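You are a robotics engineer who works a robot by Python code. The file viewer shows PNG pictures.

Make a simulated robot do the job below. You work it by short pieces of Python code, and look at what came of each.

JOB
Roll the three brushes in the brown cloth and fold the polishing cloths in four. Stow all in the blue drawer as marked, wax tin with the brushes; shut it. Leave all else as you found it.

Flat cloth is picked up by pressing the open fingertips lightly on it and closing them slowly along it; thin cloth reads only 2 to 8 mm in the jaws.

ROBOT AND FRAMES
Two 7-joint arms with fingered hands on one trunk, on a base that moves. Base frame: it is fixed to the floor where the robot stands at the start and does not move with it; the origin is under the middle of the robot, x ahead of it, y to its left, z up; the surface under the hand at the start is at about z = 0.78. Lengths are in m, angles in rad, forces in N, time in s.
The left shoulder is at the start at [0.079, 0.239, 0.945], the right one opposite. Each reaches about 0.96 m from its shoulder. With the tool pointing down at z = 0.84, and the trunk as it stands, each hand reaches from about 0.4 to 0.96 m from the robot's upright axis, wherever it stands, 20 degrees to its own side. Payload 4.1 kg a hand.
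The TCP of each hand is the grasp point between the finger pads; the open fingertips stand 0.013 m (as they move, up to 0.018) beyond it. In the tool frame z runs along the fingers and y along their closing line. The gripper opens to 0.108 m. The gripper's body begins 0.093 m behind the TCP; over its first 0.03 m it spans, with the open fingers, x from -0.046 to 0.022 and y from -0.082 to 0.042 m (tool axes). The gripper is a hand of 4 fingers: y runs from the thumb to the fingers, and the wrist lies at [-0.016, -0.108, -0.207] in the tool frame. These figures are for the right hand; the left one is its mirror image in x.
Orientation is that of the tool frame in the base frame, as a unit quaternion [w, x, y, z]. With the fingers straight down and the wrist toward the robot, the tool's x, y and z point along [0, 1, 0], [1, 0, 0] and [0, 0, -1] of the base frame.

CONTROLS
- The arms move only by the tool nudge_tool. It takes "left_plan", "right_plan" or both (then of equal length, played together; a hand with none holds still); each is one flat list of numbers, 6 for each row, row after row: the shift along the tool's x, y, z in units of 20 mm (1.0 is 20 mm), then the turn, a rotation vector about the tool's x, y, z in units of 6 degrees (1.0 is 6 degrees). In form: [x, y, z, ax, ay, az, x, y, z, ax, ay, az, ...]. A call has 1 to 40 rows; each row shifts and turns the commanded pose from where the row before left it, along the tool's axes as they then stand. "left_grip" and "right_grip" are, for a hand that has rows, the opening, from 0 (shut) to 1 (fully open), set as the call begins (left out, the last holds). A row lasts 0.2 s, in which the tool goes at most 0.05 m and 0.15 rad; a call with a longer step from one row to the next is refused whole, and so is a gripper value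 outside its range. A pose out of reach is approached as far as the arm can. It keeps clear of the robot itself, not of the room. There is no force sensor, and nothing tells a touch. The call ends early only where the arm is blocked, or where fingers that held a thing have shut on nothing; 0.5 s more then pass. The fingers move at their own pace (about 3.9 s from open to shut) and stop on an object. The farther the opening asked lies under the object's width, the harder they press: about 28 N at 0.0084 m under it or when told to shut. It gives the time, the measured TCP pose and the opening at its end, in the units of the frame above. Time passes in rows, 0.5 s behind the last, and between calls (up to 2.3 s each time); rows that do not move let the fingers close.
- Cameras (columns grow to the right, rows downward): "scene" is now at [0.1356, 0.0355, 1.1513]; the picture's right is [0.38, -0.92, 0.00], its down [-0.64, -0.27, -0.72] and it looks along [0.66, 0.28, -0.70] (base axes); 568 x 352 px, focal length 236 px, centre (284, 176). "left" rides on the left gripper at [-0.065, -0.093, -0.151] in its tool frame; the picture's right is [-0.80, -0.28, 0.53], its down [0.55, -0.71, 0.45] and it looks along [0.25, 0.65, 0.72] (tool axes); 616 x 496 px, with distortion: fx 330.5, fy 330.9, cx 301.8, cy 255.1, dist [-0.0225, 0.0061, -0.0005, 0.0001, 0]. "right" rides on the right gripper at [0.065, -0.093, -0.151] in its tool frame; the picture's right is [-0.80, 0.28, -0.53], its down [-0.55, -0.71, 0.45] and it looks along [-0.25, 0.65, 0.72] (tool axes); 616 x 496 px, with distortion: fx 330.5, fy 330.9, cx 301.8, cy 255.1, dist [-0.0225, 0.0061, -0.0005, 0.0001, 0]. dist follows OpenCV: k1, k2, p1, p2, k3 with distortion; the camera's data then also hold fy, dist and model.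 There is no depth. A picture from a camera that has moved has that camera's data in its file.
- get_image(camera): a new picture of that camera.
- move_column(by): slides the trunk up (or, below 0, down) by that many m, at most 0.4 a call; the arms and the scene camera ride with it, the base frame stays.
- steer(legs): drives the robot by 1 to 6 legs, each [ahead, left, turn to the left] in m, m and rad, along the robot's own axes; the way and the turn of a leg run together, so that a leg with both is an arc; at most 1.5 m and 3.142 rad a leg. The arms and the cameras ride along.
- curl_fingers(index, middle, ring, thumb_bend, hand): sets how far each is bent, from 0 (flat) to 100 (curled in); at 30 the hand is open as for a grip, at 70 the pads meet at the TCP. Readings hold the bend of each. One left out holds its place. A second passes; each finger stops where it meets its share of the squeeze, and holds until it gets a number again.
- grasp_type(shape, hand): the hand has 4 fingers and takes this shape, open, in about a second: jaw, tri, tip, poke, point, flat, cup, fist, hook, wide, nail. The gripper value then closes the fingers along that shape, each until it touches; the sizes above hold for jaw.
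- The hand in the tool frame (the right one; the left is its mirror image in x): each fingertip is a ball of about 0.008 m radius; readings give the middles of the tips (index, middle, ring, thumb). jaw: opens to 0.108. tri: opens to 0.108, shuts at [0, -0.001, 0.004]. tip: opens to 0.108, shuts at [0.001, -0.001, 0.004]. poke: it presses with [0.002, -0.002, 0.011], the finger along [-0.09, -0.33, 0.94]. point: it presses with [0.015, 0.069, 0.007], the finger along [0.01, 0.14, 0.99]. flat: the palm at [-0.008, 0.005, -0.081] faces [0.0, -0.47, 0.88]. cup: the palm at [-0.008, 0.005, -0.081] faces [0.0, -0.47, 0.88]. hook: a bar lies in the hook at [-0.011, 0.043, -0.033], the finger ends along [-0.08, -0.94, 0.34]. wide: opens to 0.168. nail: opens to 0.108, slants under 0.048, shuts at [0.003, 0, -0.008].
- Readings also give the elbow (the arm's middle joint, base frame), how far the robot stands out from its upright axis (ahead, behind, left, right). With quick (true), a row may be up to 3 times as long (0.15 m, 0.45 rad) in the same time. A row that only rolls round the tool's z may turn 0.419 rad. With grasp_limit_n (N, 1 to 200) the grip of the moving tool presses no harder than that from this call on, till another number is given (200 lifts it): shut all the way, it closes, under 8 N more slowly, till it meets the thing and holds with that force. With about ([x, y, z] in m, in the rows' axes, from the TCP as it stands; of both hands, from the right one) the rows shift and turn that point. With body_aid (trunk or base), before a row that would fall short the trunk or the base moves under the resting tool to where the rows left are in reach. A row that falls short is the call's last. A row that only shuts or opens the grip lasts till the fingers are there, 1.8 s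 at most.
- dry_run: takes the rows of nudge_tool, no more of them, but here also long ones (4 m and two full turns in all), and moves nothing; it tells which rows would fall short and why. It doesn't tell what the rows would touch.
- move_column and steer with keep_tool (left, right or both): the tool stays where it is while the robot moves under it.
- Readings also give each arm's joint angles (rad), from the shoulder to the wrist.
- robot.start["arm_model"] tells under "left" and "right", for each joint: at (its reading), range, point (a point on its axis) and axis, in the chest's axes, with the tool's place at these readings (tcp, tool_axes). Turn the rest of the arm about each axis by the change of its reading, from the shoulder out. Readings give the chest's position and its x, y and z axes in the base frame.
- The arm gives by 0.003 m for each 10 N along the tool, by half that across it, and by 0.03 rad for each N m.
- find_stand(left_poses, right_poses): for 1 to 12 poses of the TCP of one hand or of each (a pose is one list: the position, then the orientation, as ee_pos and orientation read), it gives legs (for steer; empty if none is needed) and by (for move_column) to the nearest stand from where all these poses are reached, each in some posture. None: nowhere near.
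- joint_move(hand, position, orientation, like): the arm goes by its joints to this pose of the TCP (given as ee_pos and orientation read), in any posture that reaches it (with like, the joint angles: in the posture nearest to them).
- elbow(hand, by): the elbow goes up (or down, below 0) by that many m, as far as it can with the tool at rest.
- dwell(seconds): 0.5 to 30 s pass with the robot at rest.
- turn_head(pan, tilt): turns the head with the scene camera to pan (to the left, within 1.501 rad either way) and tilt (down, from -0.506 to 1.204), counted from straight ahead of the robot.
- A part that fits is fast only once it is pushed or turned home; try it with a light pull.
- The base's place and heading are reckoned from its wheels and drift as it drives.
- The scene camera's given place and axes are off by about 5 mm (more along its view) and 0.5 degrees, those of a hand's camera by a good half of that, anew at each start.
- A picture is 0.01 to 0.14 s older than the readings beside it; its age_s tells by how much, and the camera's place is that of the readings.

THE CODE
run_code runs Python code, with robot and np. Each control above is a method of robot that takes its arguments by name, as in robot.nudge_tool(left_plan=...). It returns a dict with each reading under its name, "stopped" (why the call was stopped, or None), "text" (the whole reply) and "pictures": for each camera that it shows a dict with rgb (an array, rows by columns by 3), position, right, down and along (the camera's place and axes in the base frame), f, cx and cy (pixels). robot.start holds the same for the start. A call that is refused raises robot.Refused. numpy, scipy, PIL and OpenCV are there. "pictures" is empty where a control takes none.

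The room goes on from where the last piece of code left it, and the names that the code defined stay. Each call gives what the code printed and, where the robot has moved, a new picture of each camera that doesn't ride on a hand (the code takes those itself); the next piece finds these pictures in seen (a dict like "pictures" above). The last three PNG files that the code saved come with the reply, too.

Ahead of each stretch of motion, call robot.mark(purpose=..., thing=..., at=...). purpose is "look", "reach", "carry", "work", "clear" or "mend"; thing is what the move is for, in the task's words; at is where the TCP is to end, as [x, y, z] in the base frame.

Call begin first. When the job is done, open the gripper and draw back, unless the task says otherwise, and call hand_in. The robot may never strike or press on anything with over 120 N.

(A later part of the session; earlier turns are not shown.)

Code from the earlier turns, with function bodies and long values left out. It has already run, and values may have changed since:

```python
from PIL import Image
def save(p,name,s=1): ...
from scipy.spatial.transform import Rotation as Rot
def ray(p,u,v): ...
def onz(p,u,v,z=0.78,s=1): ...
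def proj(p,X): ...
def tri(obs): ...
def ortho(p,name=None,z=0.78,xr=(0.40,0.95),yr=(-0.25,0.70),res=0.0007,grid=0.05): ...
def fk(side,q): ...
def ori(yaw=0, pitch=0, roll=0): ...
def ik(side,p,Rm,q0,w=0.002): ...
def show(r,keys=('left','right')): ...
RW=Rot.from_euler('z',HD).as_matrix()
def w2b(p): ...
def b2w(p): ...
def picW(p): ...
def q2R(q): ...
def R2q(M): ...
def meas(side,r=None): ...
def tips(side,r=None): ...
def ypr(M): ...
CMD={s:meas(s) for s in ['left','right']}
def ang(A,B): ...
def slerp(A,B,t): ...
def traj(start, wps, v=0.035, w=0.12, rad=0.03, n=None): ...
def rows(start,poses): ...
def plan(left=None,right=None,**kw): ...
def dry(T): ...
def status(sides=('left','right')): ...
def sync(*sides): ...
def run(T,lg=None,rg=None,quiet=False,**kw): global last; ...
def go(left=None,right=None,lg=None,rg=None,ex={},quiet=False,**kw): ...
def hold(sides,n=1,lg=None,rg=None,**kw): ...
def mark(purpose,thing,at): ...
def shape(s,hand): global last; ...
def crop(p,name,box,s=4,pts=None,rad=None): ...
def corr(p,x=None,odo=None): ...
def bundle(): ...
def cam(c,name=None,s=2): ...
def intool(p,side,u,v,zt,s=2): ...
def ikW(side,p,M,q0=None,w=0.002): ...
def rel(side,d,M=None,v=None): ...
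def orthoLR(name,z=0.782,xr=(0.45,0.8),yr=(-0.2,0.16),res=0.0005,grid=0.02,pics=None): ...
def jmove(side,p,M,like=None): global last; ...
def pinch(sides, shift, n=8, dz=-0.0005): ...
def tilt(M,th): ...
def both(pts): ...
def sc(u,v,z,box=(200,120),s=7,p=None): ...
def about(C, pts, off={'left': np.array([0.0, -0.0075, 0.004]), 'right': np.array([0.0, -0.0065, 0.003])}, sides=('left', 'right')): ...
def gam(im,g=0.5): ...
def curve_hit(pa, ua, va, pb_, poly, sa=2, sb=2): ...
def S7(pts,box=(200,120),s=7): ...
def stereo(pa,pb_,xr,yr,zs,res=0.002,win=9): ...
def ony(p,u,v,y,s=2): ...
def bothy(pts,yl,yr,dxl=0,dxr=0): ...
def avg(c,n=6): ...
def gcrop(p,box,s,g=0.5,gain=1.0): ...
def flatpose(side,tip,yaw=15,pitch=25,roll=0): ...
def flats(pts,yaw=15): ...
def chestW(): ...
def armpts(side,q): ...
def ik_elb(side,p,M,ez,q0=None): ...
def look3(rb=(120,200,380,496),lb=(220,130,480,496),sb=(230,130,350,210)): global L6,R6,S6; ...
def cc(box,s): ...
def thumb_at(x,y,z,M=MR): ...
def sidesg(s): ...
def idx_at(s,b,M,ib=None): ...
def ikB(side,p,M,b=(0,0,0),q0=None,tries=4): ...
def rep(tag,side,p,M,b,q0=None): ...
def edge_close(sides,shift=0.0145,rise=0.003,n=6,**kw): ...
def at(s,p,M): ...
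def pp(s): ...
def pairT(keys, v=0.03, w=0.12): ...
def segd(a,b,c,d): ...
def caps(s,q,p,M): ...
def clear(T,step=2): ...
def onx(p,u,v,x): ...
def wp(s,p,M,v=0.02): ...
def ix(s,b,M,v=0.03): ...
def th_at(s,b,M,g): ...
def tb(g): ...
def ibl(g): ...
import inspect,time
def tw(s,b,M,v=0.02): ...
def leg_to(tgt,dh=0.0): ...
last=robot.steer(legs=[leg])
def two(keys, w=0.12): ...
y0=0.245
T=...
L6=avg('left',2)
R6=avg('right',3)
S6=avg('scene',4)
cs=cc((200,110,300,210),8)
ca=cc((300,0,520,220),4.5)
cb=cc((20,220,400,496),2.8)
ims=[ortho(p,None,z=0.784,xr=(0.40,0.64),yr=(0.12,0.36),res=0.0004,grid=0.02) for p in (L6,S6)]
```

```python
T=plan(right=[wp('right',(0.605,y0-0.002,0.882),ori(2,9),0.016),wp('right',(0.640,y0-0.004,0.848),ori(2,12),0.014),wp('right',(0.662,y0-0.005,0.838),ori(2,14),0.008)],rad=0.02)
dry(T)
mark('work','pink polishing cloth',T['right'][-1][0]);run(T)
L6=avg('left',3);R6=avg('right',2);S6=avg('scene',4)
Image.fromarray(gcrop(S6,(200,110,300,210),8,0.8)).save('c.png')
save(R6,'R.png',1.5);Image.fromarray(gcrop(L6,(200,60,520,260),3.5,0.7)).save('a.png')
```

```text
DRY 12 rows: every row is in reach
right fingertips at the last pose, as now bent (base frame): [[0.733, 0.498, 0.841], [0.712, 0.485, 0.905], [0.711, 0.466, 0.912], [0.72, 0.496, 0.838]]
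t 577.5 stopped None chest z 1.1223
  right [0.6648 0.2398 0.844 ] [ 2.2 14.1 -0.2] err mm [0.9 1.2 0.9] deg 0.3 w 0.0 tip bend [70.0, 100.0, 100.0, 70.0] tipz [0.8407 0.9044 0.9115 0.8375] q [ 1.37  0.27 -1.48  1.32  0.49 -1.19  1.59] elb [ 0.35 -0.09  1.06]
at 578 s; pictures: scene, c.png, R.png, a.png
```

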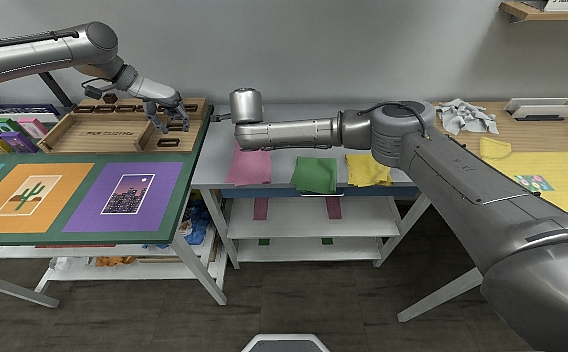

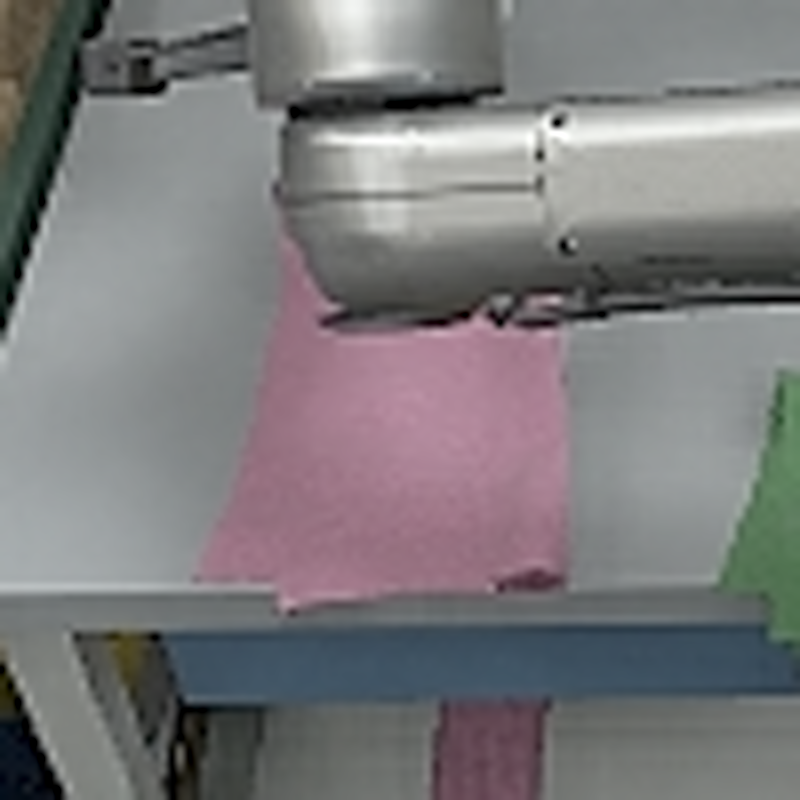

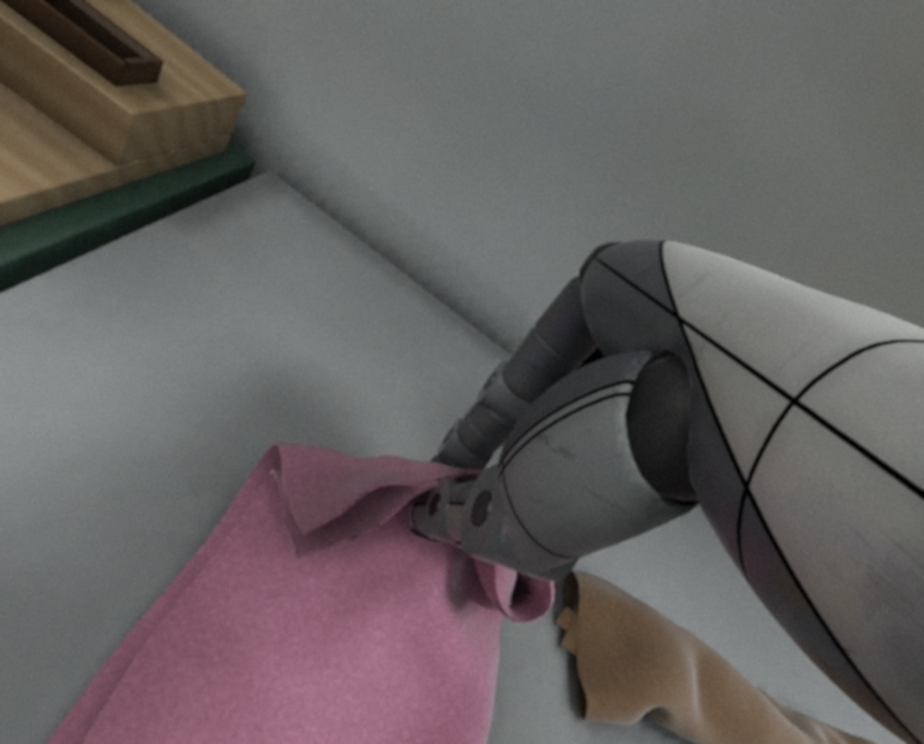

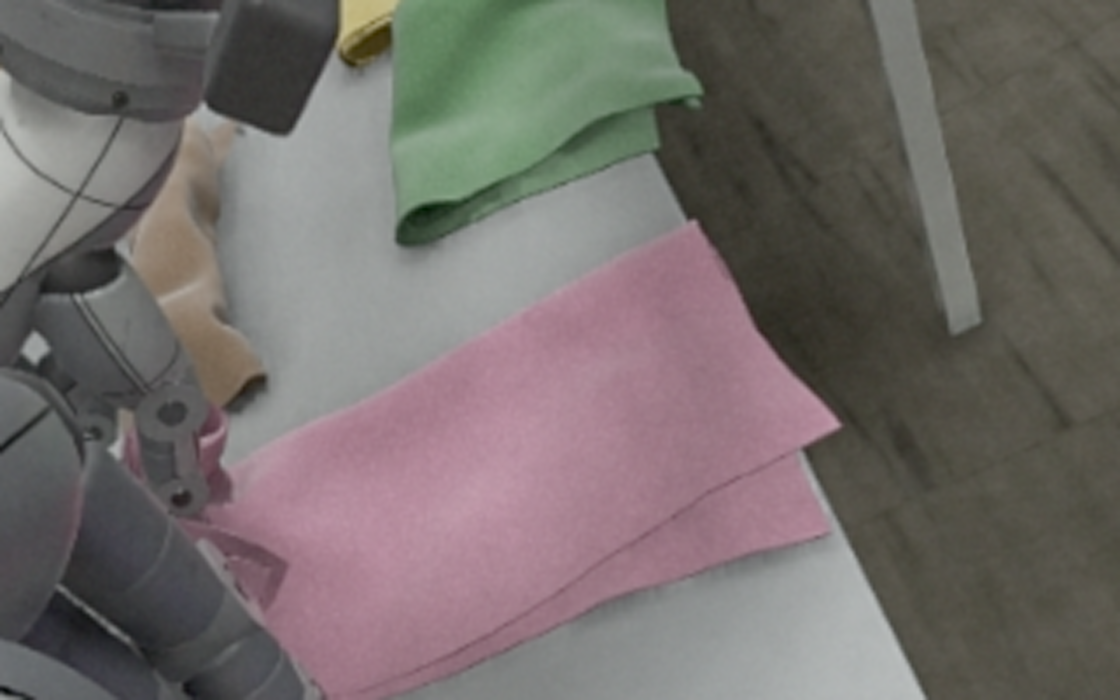

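```python
ims=[ortho(p,None,z=0.784,xr=(0.42,0.68),yr=(0.14,0.34),res=0.0004,grid=0.02) for p in (L6,S6)]
Image.fromarray(np.hstack(ims)).save('o0.png')
y1=0.239
T=plan(right=[wp('right',(0.628,y1,0.860),ori(2,13),0.015),wp('right',(0.592,y1,0.870),ori(2,13),0.015),wp('right',(0.552,y1,0.858),ori(2,15),0.015),wp('right',(0.517,y1,0.834),ori(2,20),0.013),wp('right',(0.502,y1,0.818),ori(2,24),0.01)],rad=0.02)
dry(T)
mark('work','pink polishing cloth',at('right',(0.492,y1,0.805),ori(2,28)));run(T)
L6=avg('left',3);R6=avg('right',2);S6=avg('scene',4)
save(R6,'R.png',1.5);Image.fromarray(gcrop(L6,(260,60,520,260),4,0.7)).save('a.png')
```

```text
DRY 14 rows: every row is in reach
right fingertips at the last pose, as now bent (base frame): [[0.573, 0.484, 0.822], [0.542, 0.469, 0.88], [0.539, 0.45, 0.887], [0.561, 0.481, 0.816]]
t 580.8 stopped None chest z 1.1218
  right [0.5035 0.2383 0.8237] [ 2.3 24.2 -0. ] err mm [0.5 0.8 0.4] deg 0.4 w 0.0 tip bend [70.0, 100.0, 100.0, 70.0] tipz [0.8211 0.88   0.8861 0.8157] q [ 1.26  0.32 -1.63  1.85  0.14 -1.64  1.92] elb [ 0.34 -0.12  1.01]
at 581 s; pictures: scene, o0.png, R.png, a.png
```

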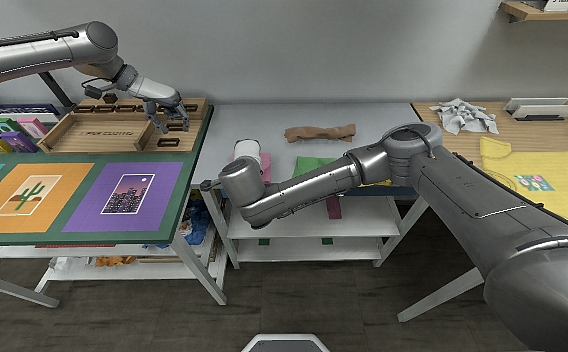

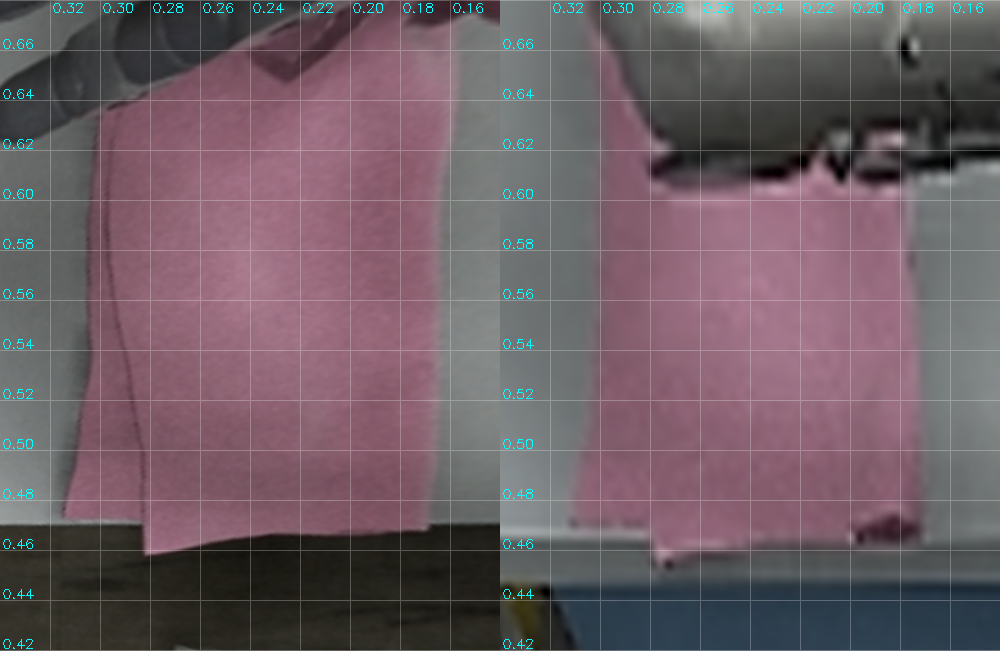

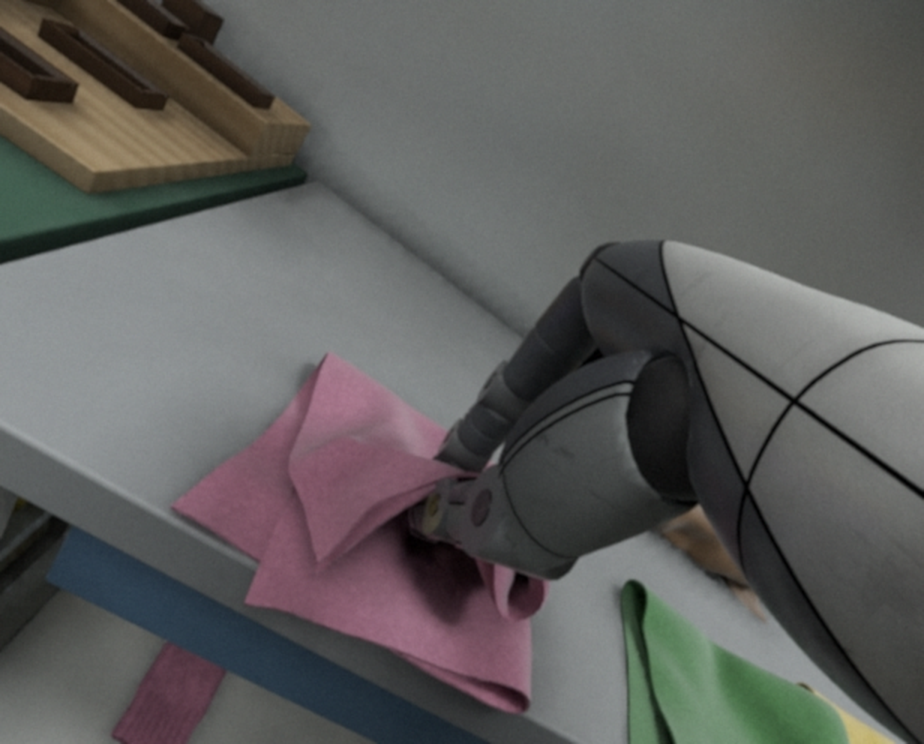

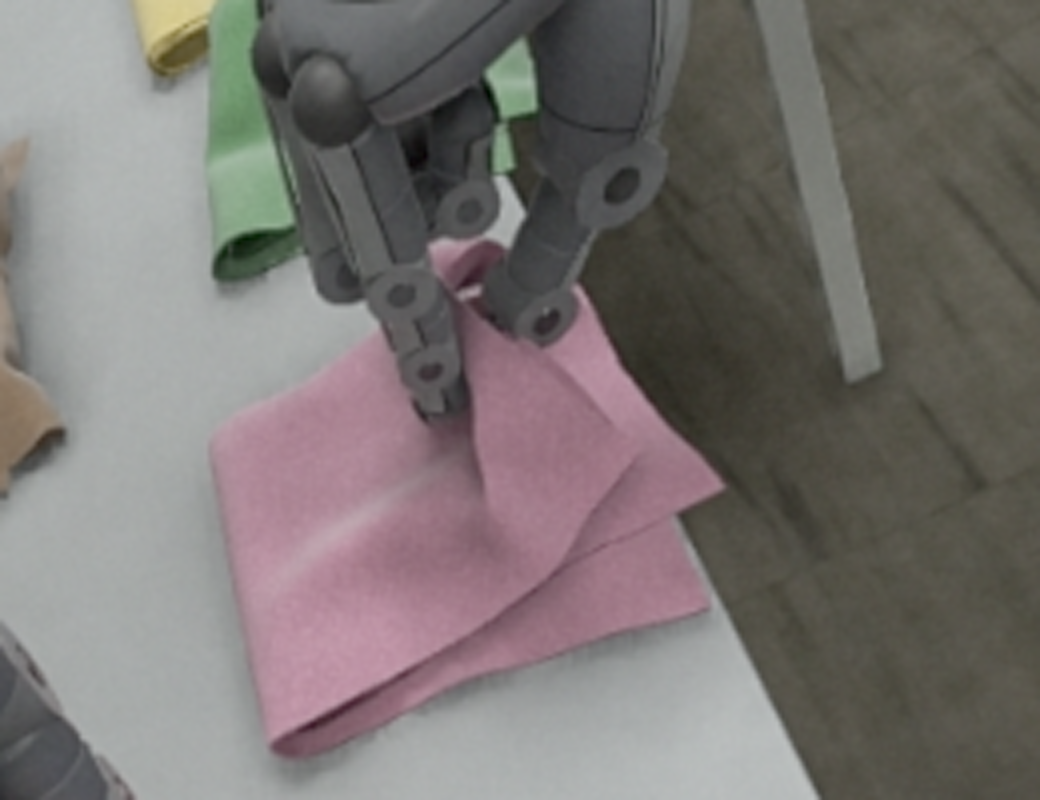

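```python
ca=cc((260,60,520,260),4)
R6=avg('right',6);L6=avg('left',5)
print('top corner',tri([(R6,319,563,1.5),(L6,*ca(632,458),1)]))
print('crease L',tri([(R6,328,353,1.5),(L6,*ca(272,745),1)]),'crease R',onz(L6,*ca(212,440),0.79).round(3))
print('inner low',tri([(R6,246,602,1.5),(L6,*ca(725,488),1)]),'outer low',tri([(R6,173,508,1.5),(L6,*ca(710,607),1)]))
Image.fromarray(gcrop(R6,(150,270,380,480),4.8,0.7)).save('b.png')
Image.fromarray(gcrop(L6,(350,100,460,220),8,0.8)).save('a.png')
```

```text
top corner (array([0.474 , 0.2636, 0.7879]), [0.0001, 0.0001])
crease L (array([0.5881, 0.3015, 0.7911]), [0.0, 0.0]) crease R [0.587 0.173 0.79 ]
inner low (array([0.4572, 0.2774, 0.7774]), [0.0002, 0.0002]) outer low (array([0.4726, 0.311 , 0.7787]), [0.0001, 0.0001])
at 581 s; pictures: b.png, a.png
```

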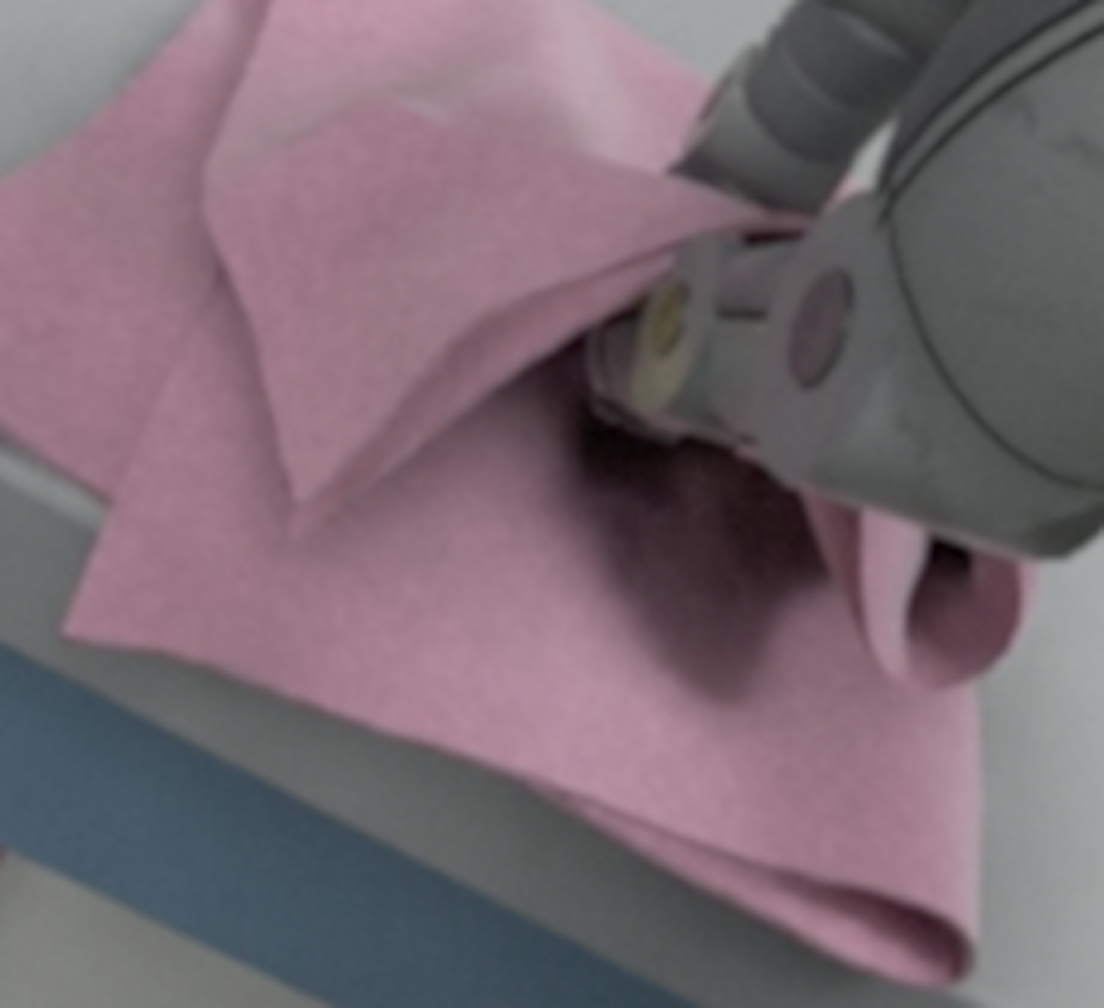

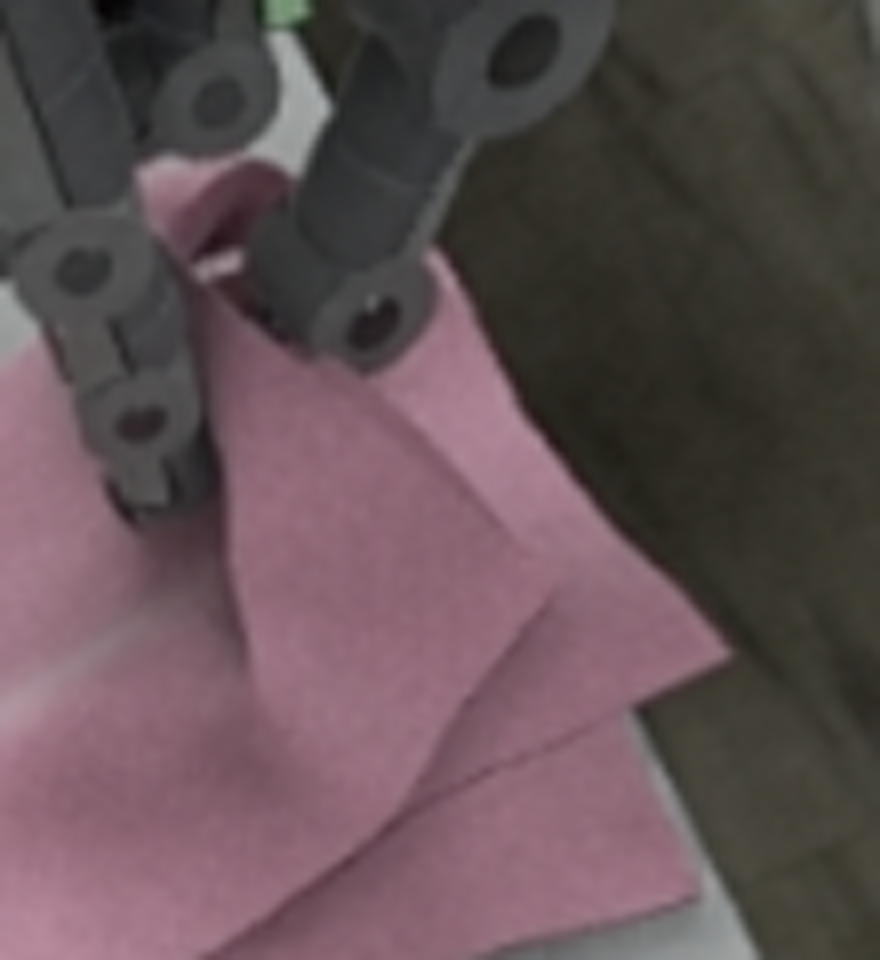

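```python
T=plan(right=[wp('right',(0.498,0.244,0.821),ori(2,36),0.006),wp('right',(0.494,0.247,0.817),ori(2,48),0.006)],w=0.085)
dry(T);run(T)
L6=avg('left',3);R6=avg('right',3)
Image.fromarray(gcrop(R6,(130,250,380,480),4.3,0.7)).save('b.png');Image.fromarray(gcrop(L6,(300,80,480,260),5,0.7)).save('a.png')
```

```text
DRY 5 rows: every row is in reach
right fingertips at the last pose, as now bent (base frame): [[0.563, 0.491, 0.823], [0.511, 0.473, 0.863], [0.506, 0.455, 0.867], [0.554, 0.489, 0.812]]
t 582.5 stopped None chest z 1.1232
  right [0.4931 0.2465 0.8228] [ 2.  48.2  0.3] err mm [0.4 1.  0.6] deg 0.4 w 0.0 tip bend [70.0, 100.0, 100.0, 70.0] tipz [0.8222 0.8627 0.8659 0.8121] q [ 1.22  0.23 -1.85  1.73 -0.29 -1.8   2.08] elb [ 0.33 -0.09  0.99]
at 583 s; pictures: scene, b.png, a.png
```

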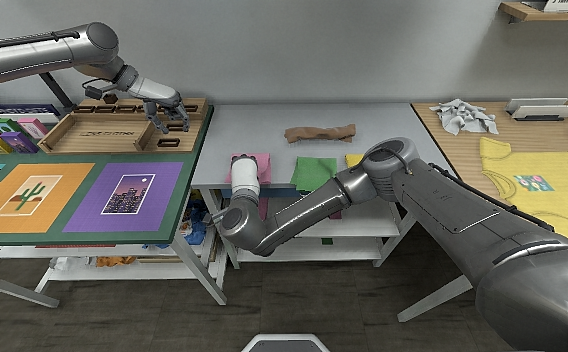

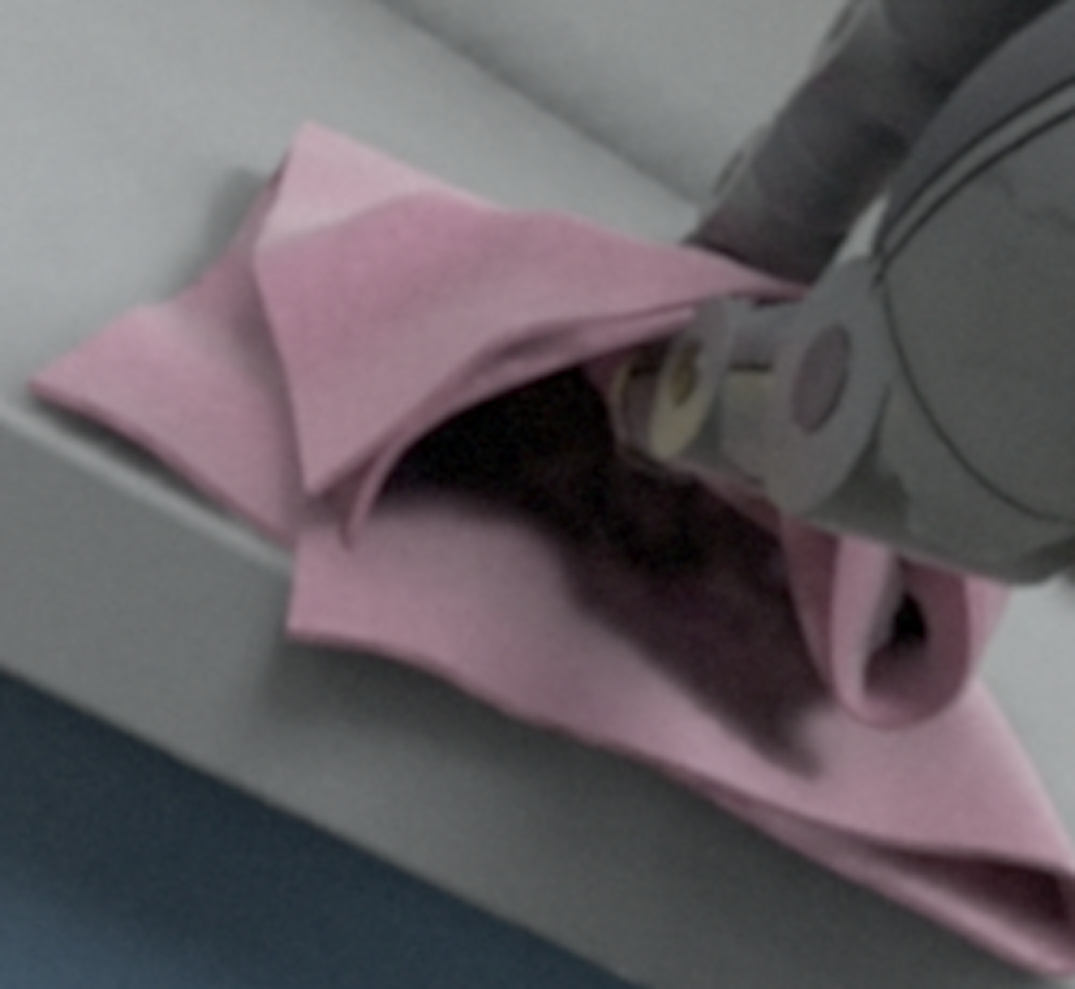

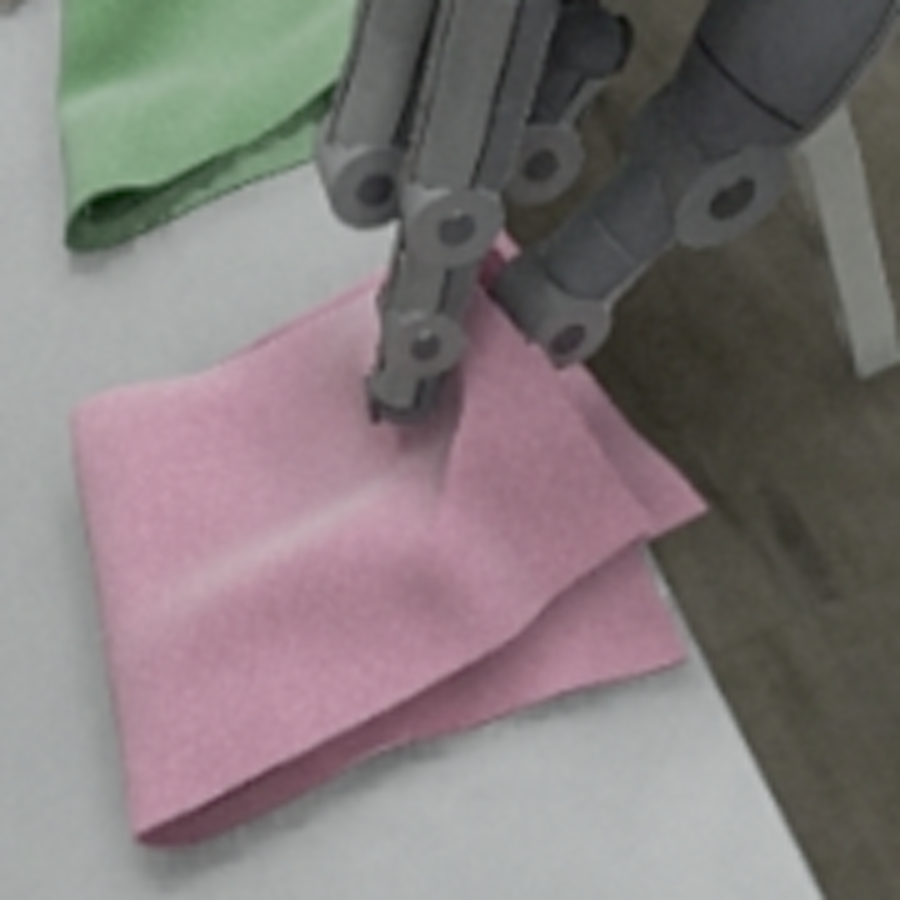

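```python
def rx(M,th): return Rot.from_euler('x',th,degrees=True).as_matrix()@M
M4=rx(ori(2,48),20)
T=plan(right=[wp('right',(0.492,0.246,0.820),M4,0.006)],w=0.09)
dry(T);run(T)
L6=avg('left',3);R6=avg('right',3)
Image.fromarray(gcrop(R6,(130,250,380,480),4.3,0.7)).save('b.png');Image.fromarray(gcrop(L6,(300,80,480,260),5,0.7)).save('a.png')
```

```text
DRY 4 rows: every row is in reach
right fingertips at the last pose, as now bent (base frame): [[0.561, 0.488, 0.825], [0.51, 0.457, 0.859], [0.505, 0.438, 0.856], [0.552, 0.488, 0.815]]
t 583.9 stopped None chest z 1.1229
  right [0.4915 0.2434 0.8245] [-18.7  45.1  28.5] err mm [0.7 0.7 0.1] deg 0.4 w 0.0 tip bend [70.0, 100.0, 100.0, 70.0] tipz [0.8247 0.8587 0.8557 0.8144] q [ 1.13  0.28 -1.8   1.74 -0.42 -1.75  2.35] elb [ 0.32 -0.12  0.96]
at 584 s; pictures: scene, b.png, a.png
```

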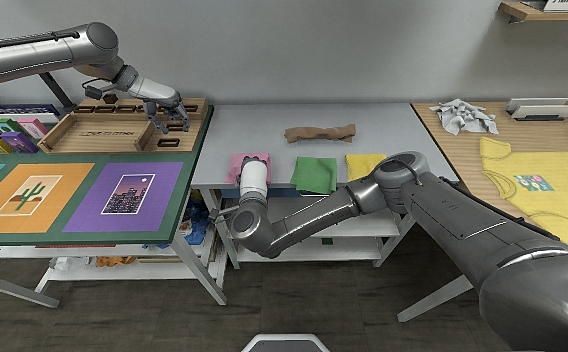

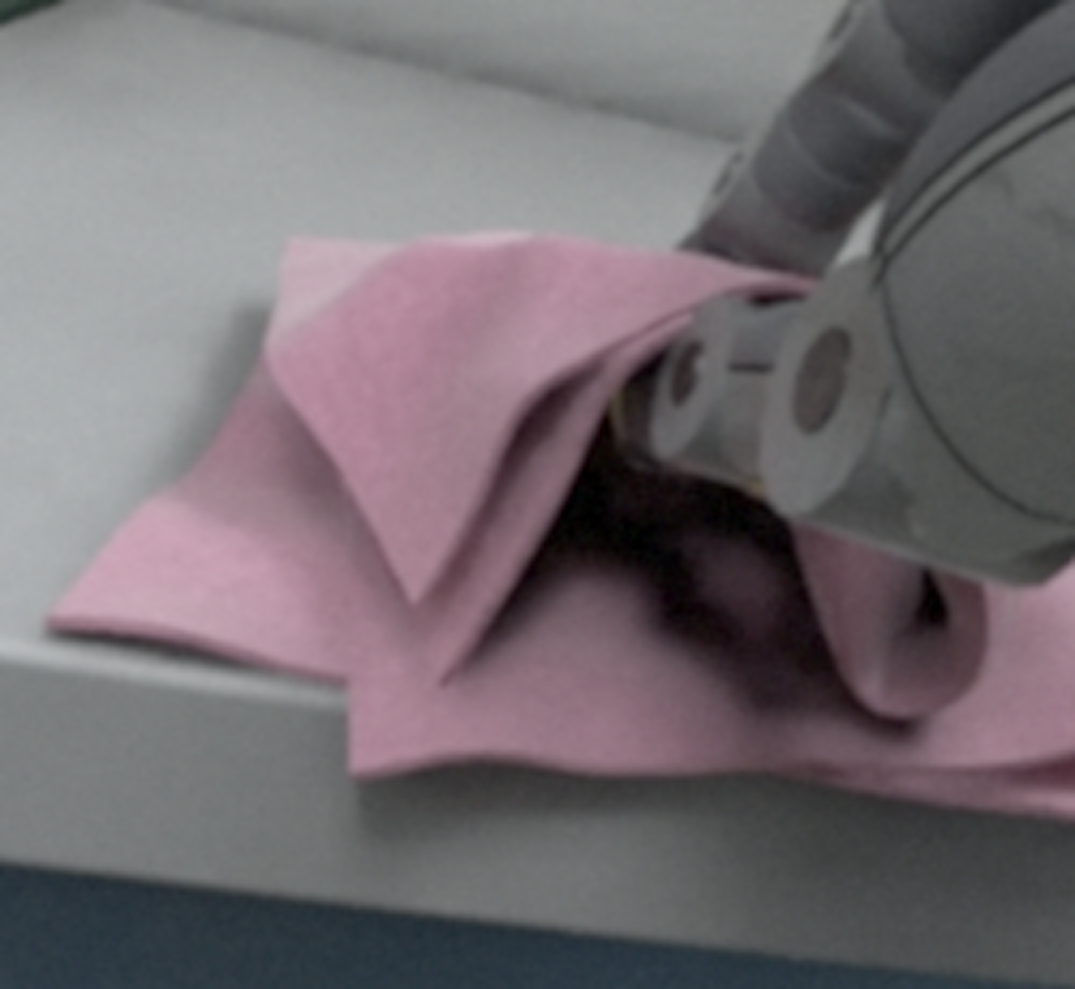

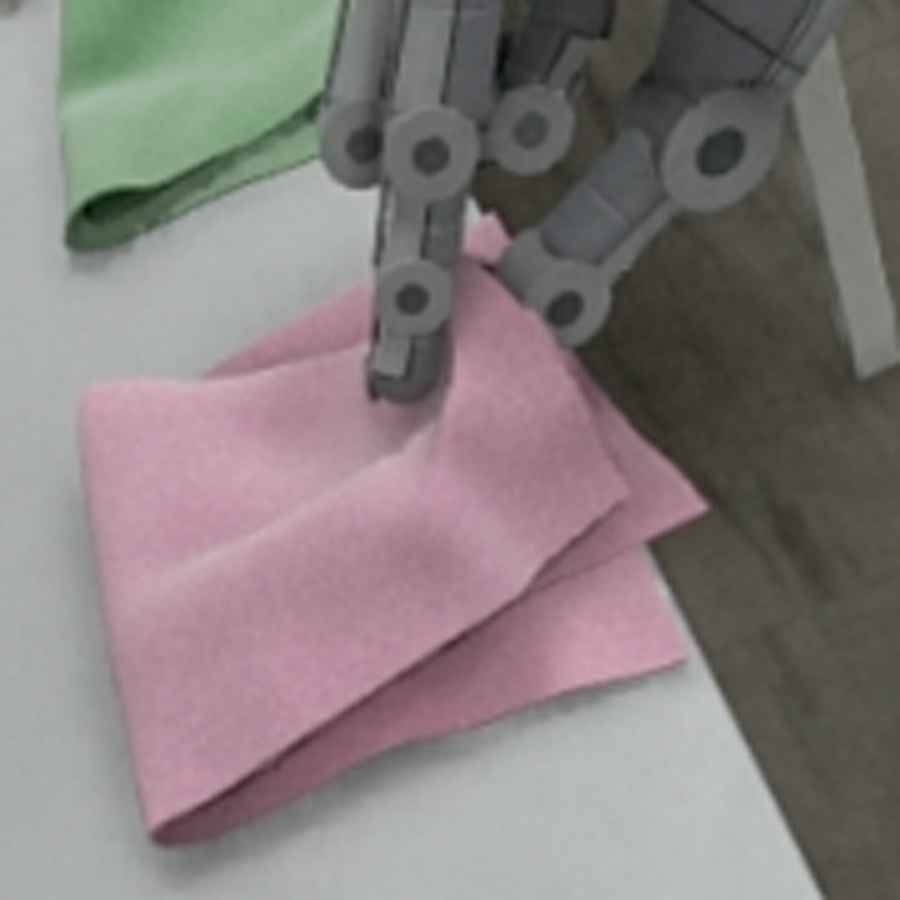

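```python
M5=ori(2,42)
T=plan(right=[wp('right',(0.490,0.243,0.810),rx(ori(2,45),8),0.005),wp('right',(0.489,0.239,0.802),M5,0.004)],w=0.09)
run(T)
L6=avg('left',2);R6=avg('right',2)
b=gcrop(R6,(130,250,380,480),3,0.7);a=gcrop(L6,(300,80,480,260),690/180,0.7)
Image.fromarray(np.hstack([a,b])).save('a.png')
```

```text
t 585.4 stopped None chest z 1.1217
  right [0.4891 0.238  0.808 ] [ 2.  42.2  0.2] err mm [0.8 0.5 0.6] deg 0.2 w 0.0 tip bend [70.0, 100.0, 100.0, 70.0] tipz [0.8068 0.8528 0.8568 0.7979] q [ 1.2   0.26 -1.82  1.78 -0.22 -1.77  2.05] elb [ 0.33 -0.1   0.98]
at 585 s; pictures: scene, a.png
```

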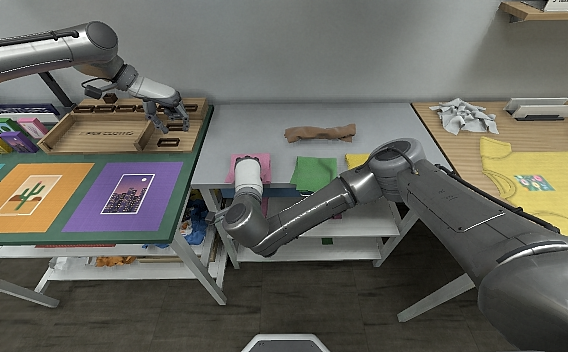

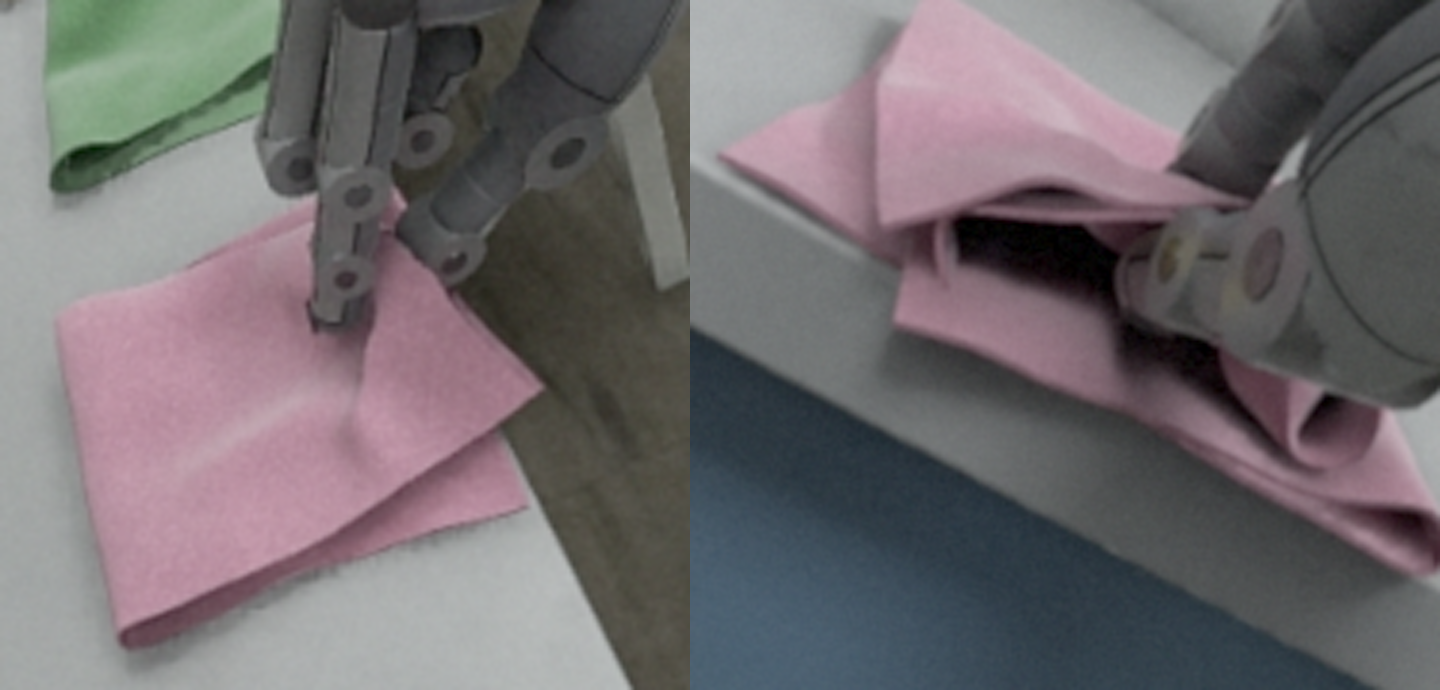

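```python
mark('clear','pink polishing cloth',(0.42,0.24,0.83))
T=plan(right=[rel('right',(-0.012,0,0.007))],n=6);run(T,rg=0.3,quiet=True)
T=plan(right=[rel('right',(-0.022,0,0.003),None,0.008),((0.425,0.236,0.83),ori(2,36),0.014)]);run(T)
L6=avg('left',3);R6=avg('right',3);S6=avg('scene',3)
Image.fromarray(gcrop(R6,(150,220,400,450),4.3,0.7)).save('b.png');Image.fromarray(gcrop(L6,(300,80,480,260),5,0.7)).save('a.png')
ims=[ortho(p,None,z=0.786,xr=(0.42,0.62),yr=(0.14,0.34),res=0.0004,grid=0.02) for p in (L6,S6)]
Image.fromarray(np.hstack(ims)).save('o.png')
```

```text
t 588.6 stopped None chest z 1.123
  right [0.4259 0.2368 0.8302] [ 2.4 36.2 -0.2] err mm [0.9 0.8 0.2] deg 0.4 w 0.0323 tip bend [57.0, 93.0, 95.0, 58.0] tipz [0.8414 0.8688 0.8743 0.8133] q [ 1.19  0.25 -1.77  1.98 -0.14 -1.93  1.98] elb [ 0.33 -0.1   0.98]
at 589 s; pictures: scene, b.png, a.png, o.png
```

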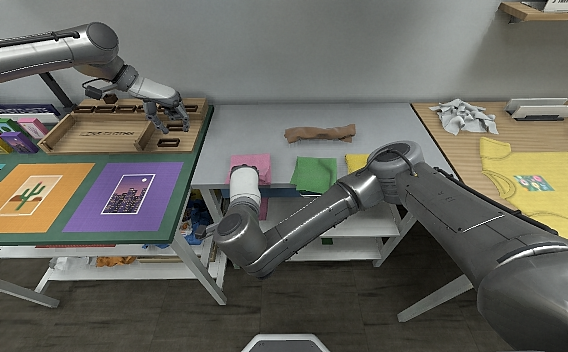

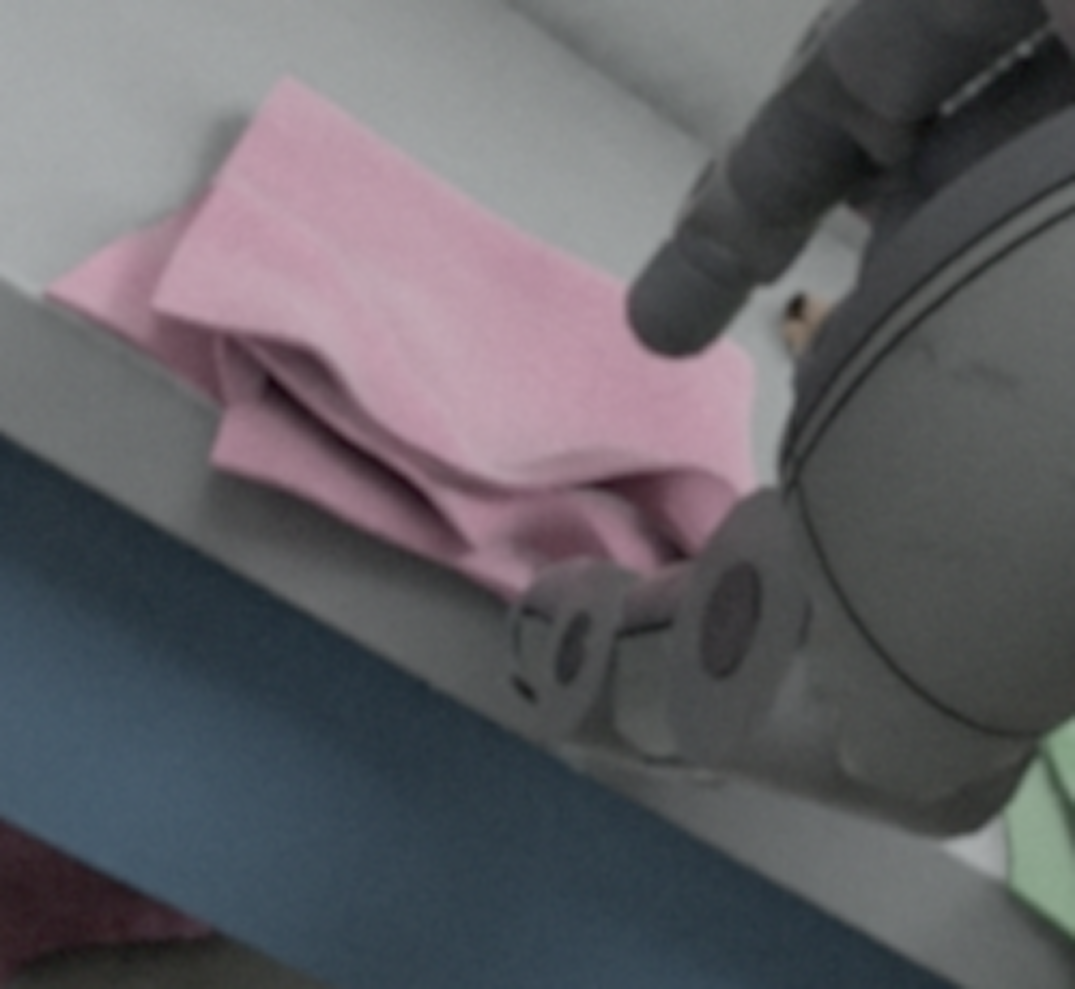

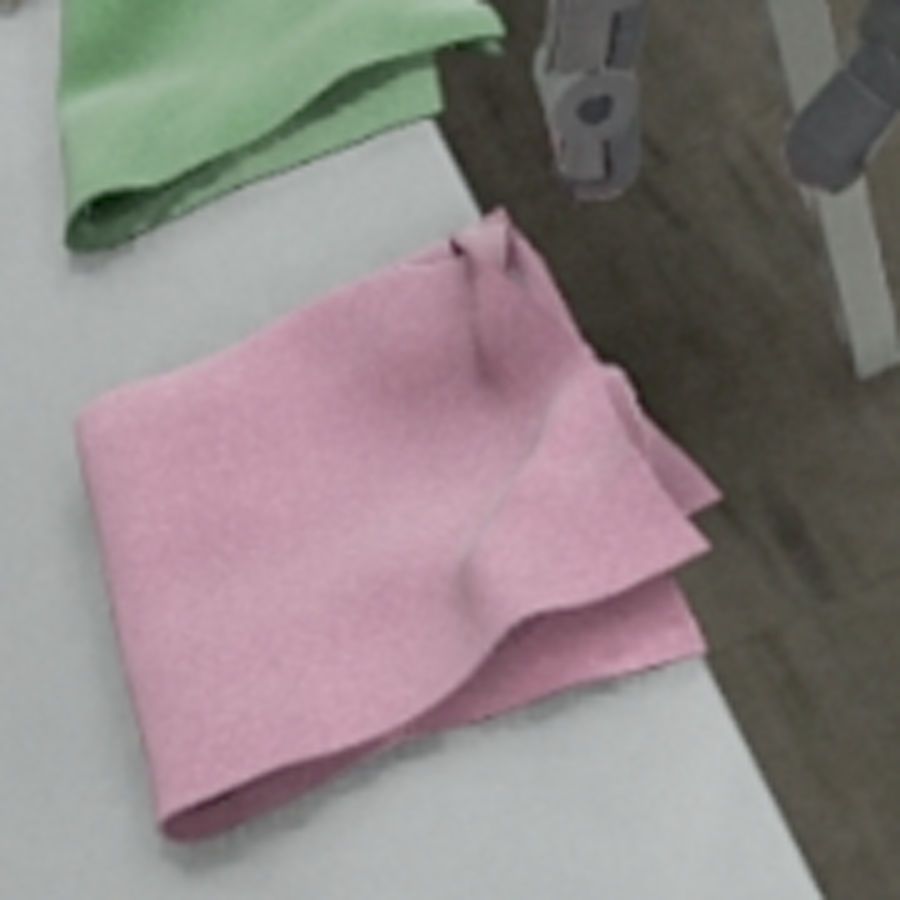

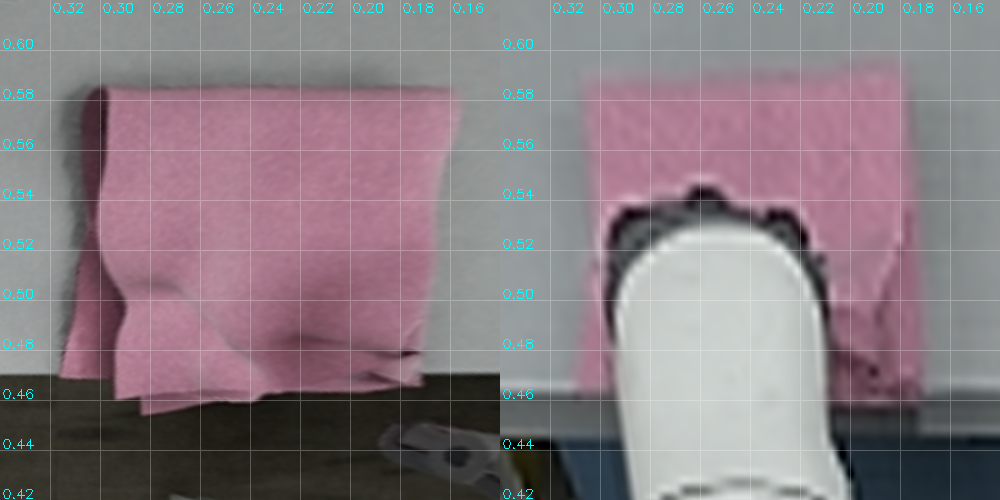

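```python
print(last['text'][:2500])
print(w2b([-0.21,0,0]),w2b([0,0,0]))
def quatW(M):
    q=Rot.from_matrix(RW@M).as_quat();return [float(q[3]),float(q[0]),float(q[1]),float(q[2])]
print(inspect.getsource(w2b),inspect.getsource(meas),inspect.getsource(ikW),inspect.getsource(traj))
```

```text
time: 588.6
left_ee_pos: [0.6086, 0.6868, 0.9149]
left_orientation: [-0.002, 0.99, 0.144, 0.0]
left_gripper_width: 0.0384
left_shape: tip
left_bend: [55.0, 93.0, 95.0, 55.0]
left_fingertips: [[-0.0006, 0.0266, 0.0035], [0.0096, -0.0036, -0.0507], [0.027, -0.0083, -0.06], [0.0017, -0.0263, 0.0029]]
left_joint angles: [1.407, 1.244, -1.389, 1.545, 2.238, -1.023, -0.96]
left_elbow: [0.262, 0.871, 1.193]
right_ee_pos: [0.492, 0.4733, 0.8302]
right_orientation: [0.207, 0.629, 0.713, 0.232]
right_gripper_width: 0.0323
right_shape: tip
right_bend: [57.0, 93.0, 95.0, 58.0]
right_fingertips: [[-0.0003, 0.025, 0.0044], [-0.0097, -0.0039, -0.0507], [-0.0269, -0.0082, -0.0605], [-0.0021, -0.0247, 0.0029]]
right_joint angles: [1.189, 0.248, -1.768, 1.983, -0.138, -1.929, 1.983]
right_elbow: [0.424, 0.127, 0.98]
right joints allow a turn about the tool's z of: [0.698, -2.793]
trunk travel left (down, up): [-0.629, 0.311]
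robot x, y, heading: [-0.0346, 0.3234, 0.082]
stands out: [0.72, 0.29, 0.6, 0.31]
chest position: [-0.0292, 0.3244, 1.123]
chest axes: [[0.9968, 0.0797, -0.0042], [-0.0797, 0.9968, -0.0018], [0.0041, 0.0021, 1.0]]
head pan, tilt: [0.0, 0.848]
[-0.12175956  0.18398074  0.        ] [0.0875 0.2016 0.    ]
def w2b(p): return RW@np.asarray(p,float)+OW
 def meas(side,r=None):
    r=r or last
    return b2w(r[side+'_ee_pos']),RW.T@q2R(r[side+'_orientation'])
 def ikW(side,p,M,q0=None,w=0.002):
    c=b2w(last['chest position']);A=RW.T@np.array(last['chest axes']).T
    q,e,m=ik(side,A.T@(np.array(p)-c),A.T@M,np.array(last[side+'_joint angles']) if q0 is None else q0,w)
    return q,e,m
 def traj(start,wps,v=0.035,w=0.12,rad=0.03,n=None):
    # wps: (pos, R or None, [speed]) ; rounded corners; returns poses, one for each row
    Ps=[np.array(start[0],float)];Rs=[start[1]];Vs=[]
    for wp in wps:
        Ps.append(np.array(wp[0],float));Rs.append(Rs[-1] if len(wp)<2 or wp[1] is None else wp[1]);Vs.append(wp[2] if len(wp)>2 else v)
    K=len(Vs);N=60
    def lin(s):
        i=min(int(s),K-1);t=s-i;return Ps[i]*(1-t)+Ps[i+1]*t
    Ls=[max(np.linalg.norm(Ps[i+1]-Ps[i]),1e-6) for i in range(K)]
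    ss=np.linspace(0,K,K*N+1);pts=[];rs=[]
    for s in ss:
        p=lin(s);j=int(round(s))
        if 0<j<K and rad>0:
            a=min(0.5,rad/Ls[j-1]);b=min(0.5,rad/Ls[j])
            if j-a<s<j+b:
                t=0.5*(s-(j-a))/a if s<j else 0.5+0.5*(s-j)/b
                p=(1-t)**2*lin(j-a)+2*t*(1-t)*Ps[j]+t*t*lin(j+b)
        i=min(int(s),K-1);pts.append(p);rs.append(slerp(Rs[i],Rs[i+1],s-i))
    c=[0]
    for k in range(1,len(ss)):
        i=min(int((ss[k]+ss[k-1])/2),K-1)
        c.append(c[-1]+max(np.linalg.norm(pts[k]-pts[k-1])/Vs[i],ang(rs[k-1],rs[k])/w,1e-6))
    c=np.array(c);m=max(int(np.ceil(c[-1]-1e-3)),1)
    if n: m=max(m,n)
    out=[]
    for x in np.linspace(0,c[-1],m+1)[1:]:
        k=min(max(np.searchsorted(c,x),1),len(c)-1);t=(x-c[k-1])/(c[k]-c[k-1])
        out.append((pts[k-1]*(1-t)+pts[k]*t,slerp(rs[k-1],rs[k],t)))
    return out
at 589 s; pictures: none, as the robot has not moved
```

```python
leg=leg_to(w2b([-0.21,0.0,0])[:2],0.0);print(leg)
mark('reach','blue drawer',CMD['right'][0]+[-0.097,-0.128,0])
last=robot.steer(legs=[leg]);print(last['robot x, y, heading'],last['stopped'],b2w(list(last['robot x, y, heading'][:2])+[0]));sync('left','right');status()
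L6=avg('left',4);R6=avg('right',5);S6=avg('scene',6)
save(R6,'R.png',2);save(L6,'L.png',1.5);Image.fromarray(gcrop(S6,(190,120,400,220),7,0.8)).save('c.png')
```

```text
[-0.09828626122674991, -0.1318117209532457, 0.0]
[-0.1225, 0.1804, 0.085] None [-0.21103826 -0.00350599  0.        ]
t 590.6 stopped None chest z 1.123
  left [0.461  0.308  0.9144] [-78.1  -0.2   0. ] err mm [0. 0. 0.] deg 0.0 w 0.0384 tip bend [55.0, 93.0, 95.0, 55.0] tipz [0.9108 0.9651 0.9744 0.9116] q [ 1.4   1.24 -1.39  1.54  2.24 -1.02 -0.96] elb [0.13 0.52 1.19]
  right [0.3272 0.104  0.8298] [ 2.5 36.2 -0.3] err mm [0. 0. 0.] deg 0.0 w 0.0323 tip bend [57.0, 93.0, 95.0, 58.0] tipz [0.841  0.8684 0.8739 0.8129] q [ 1.19  0.25 -1.77  1.98 -0.14 -1.93  1.98] elb [ 0.23 -0.24  0.98]
at 591 s; pictures: scene, R.png, L.png, c.png
```

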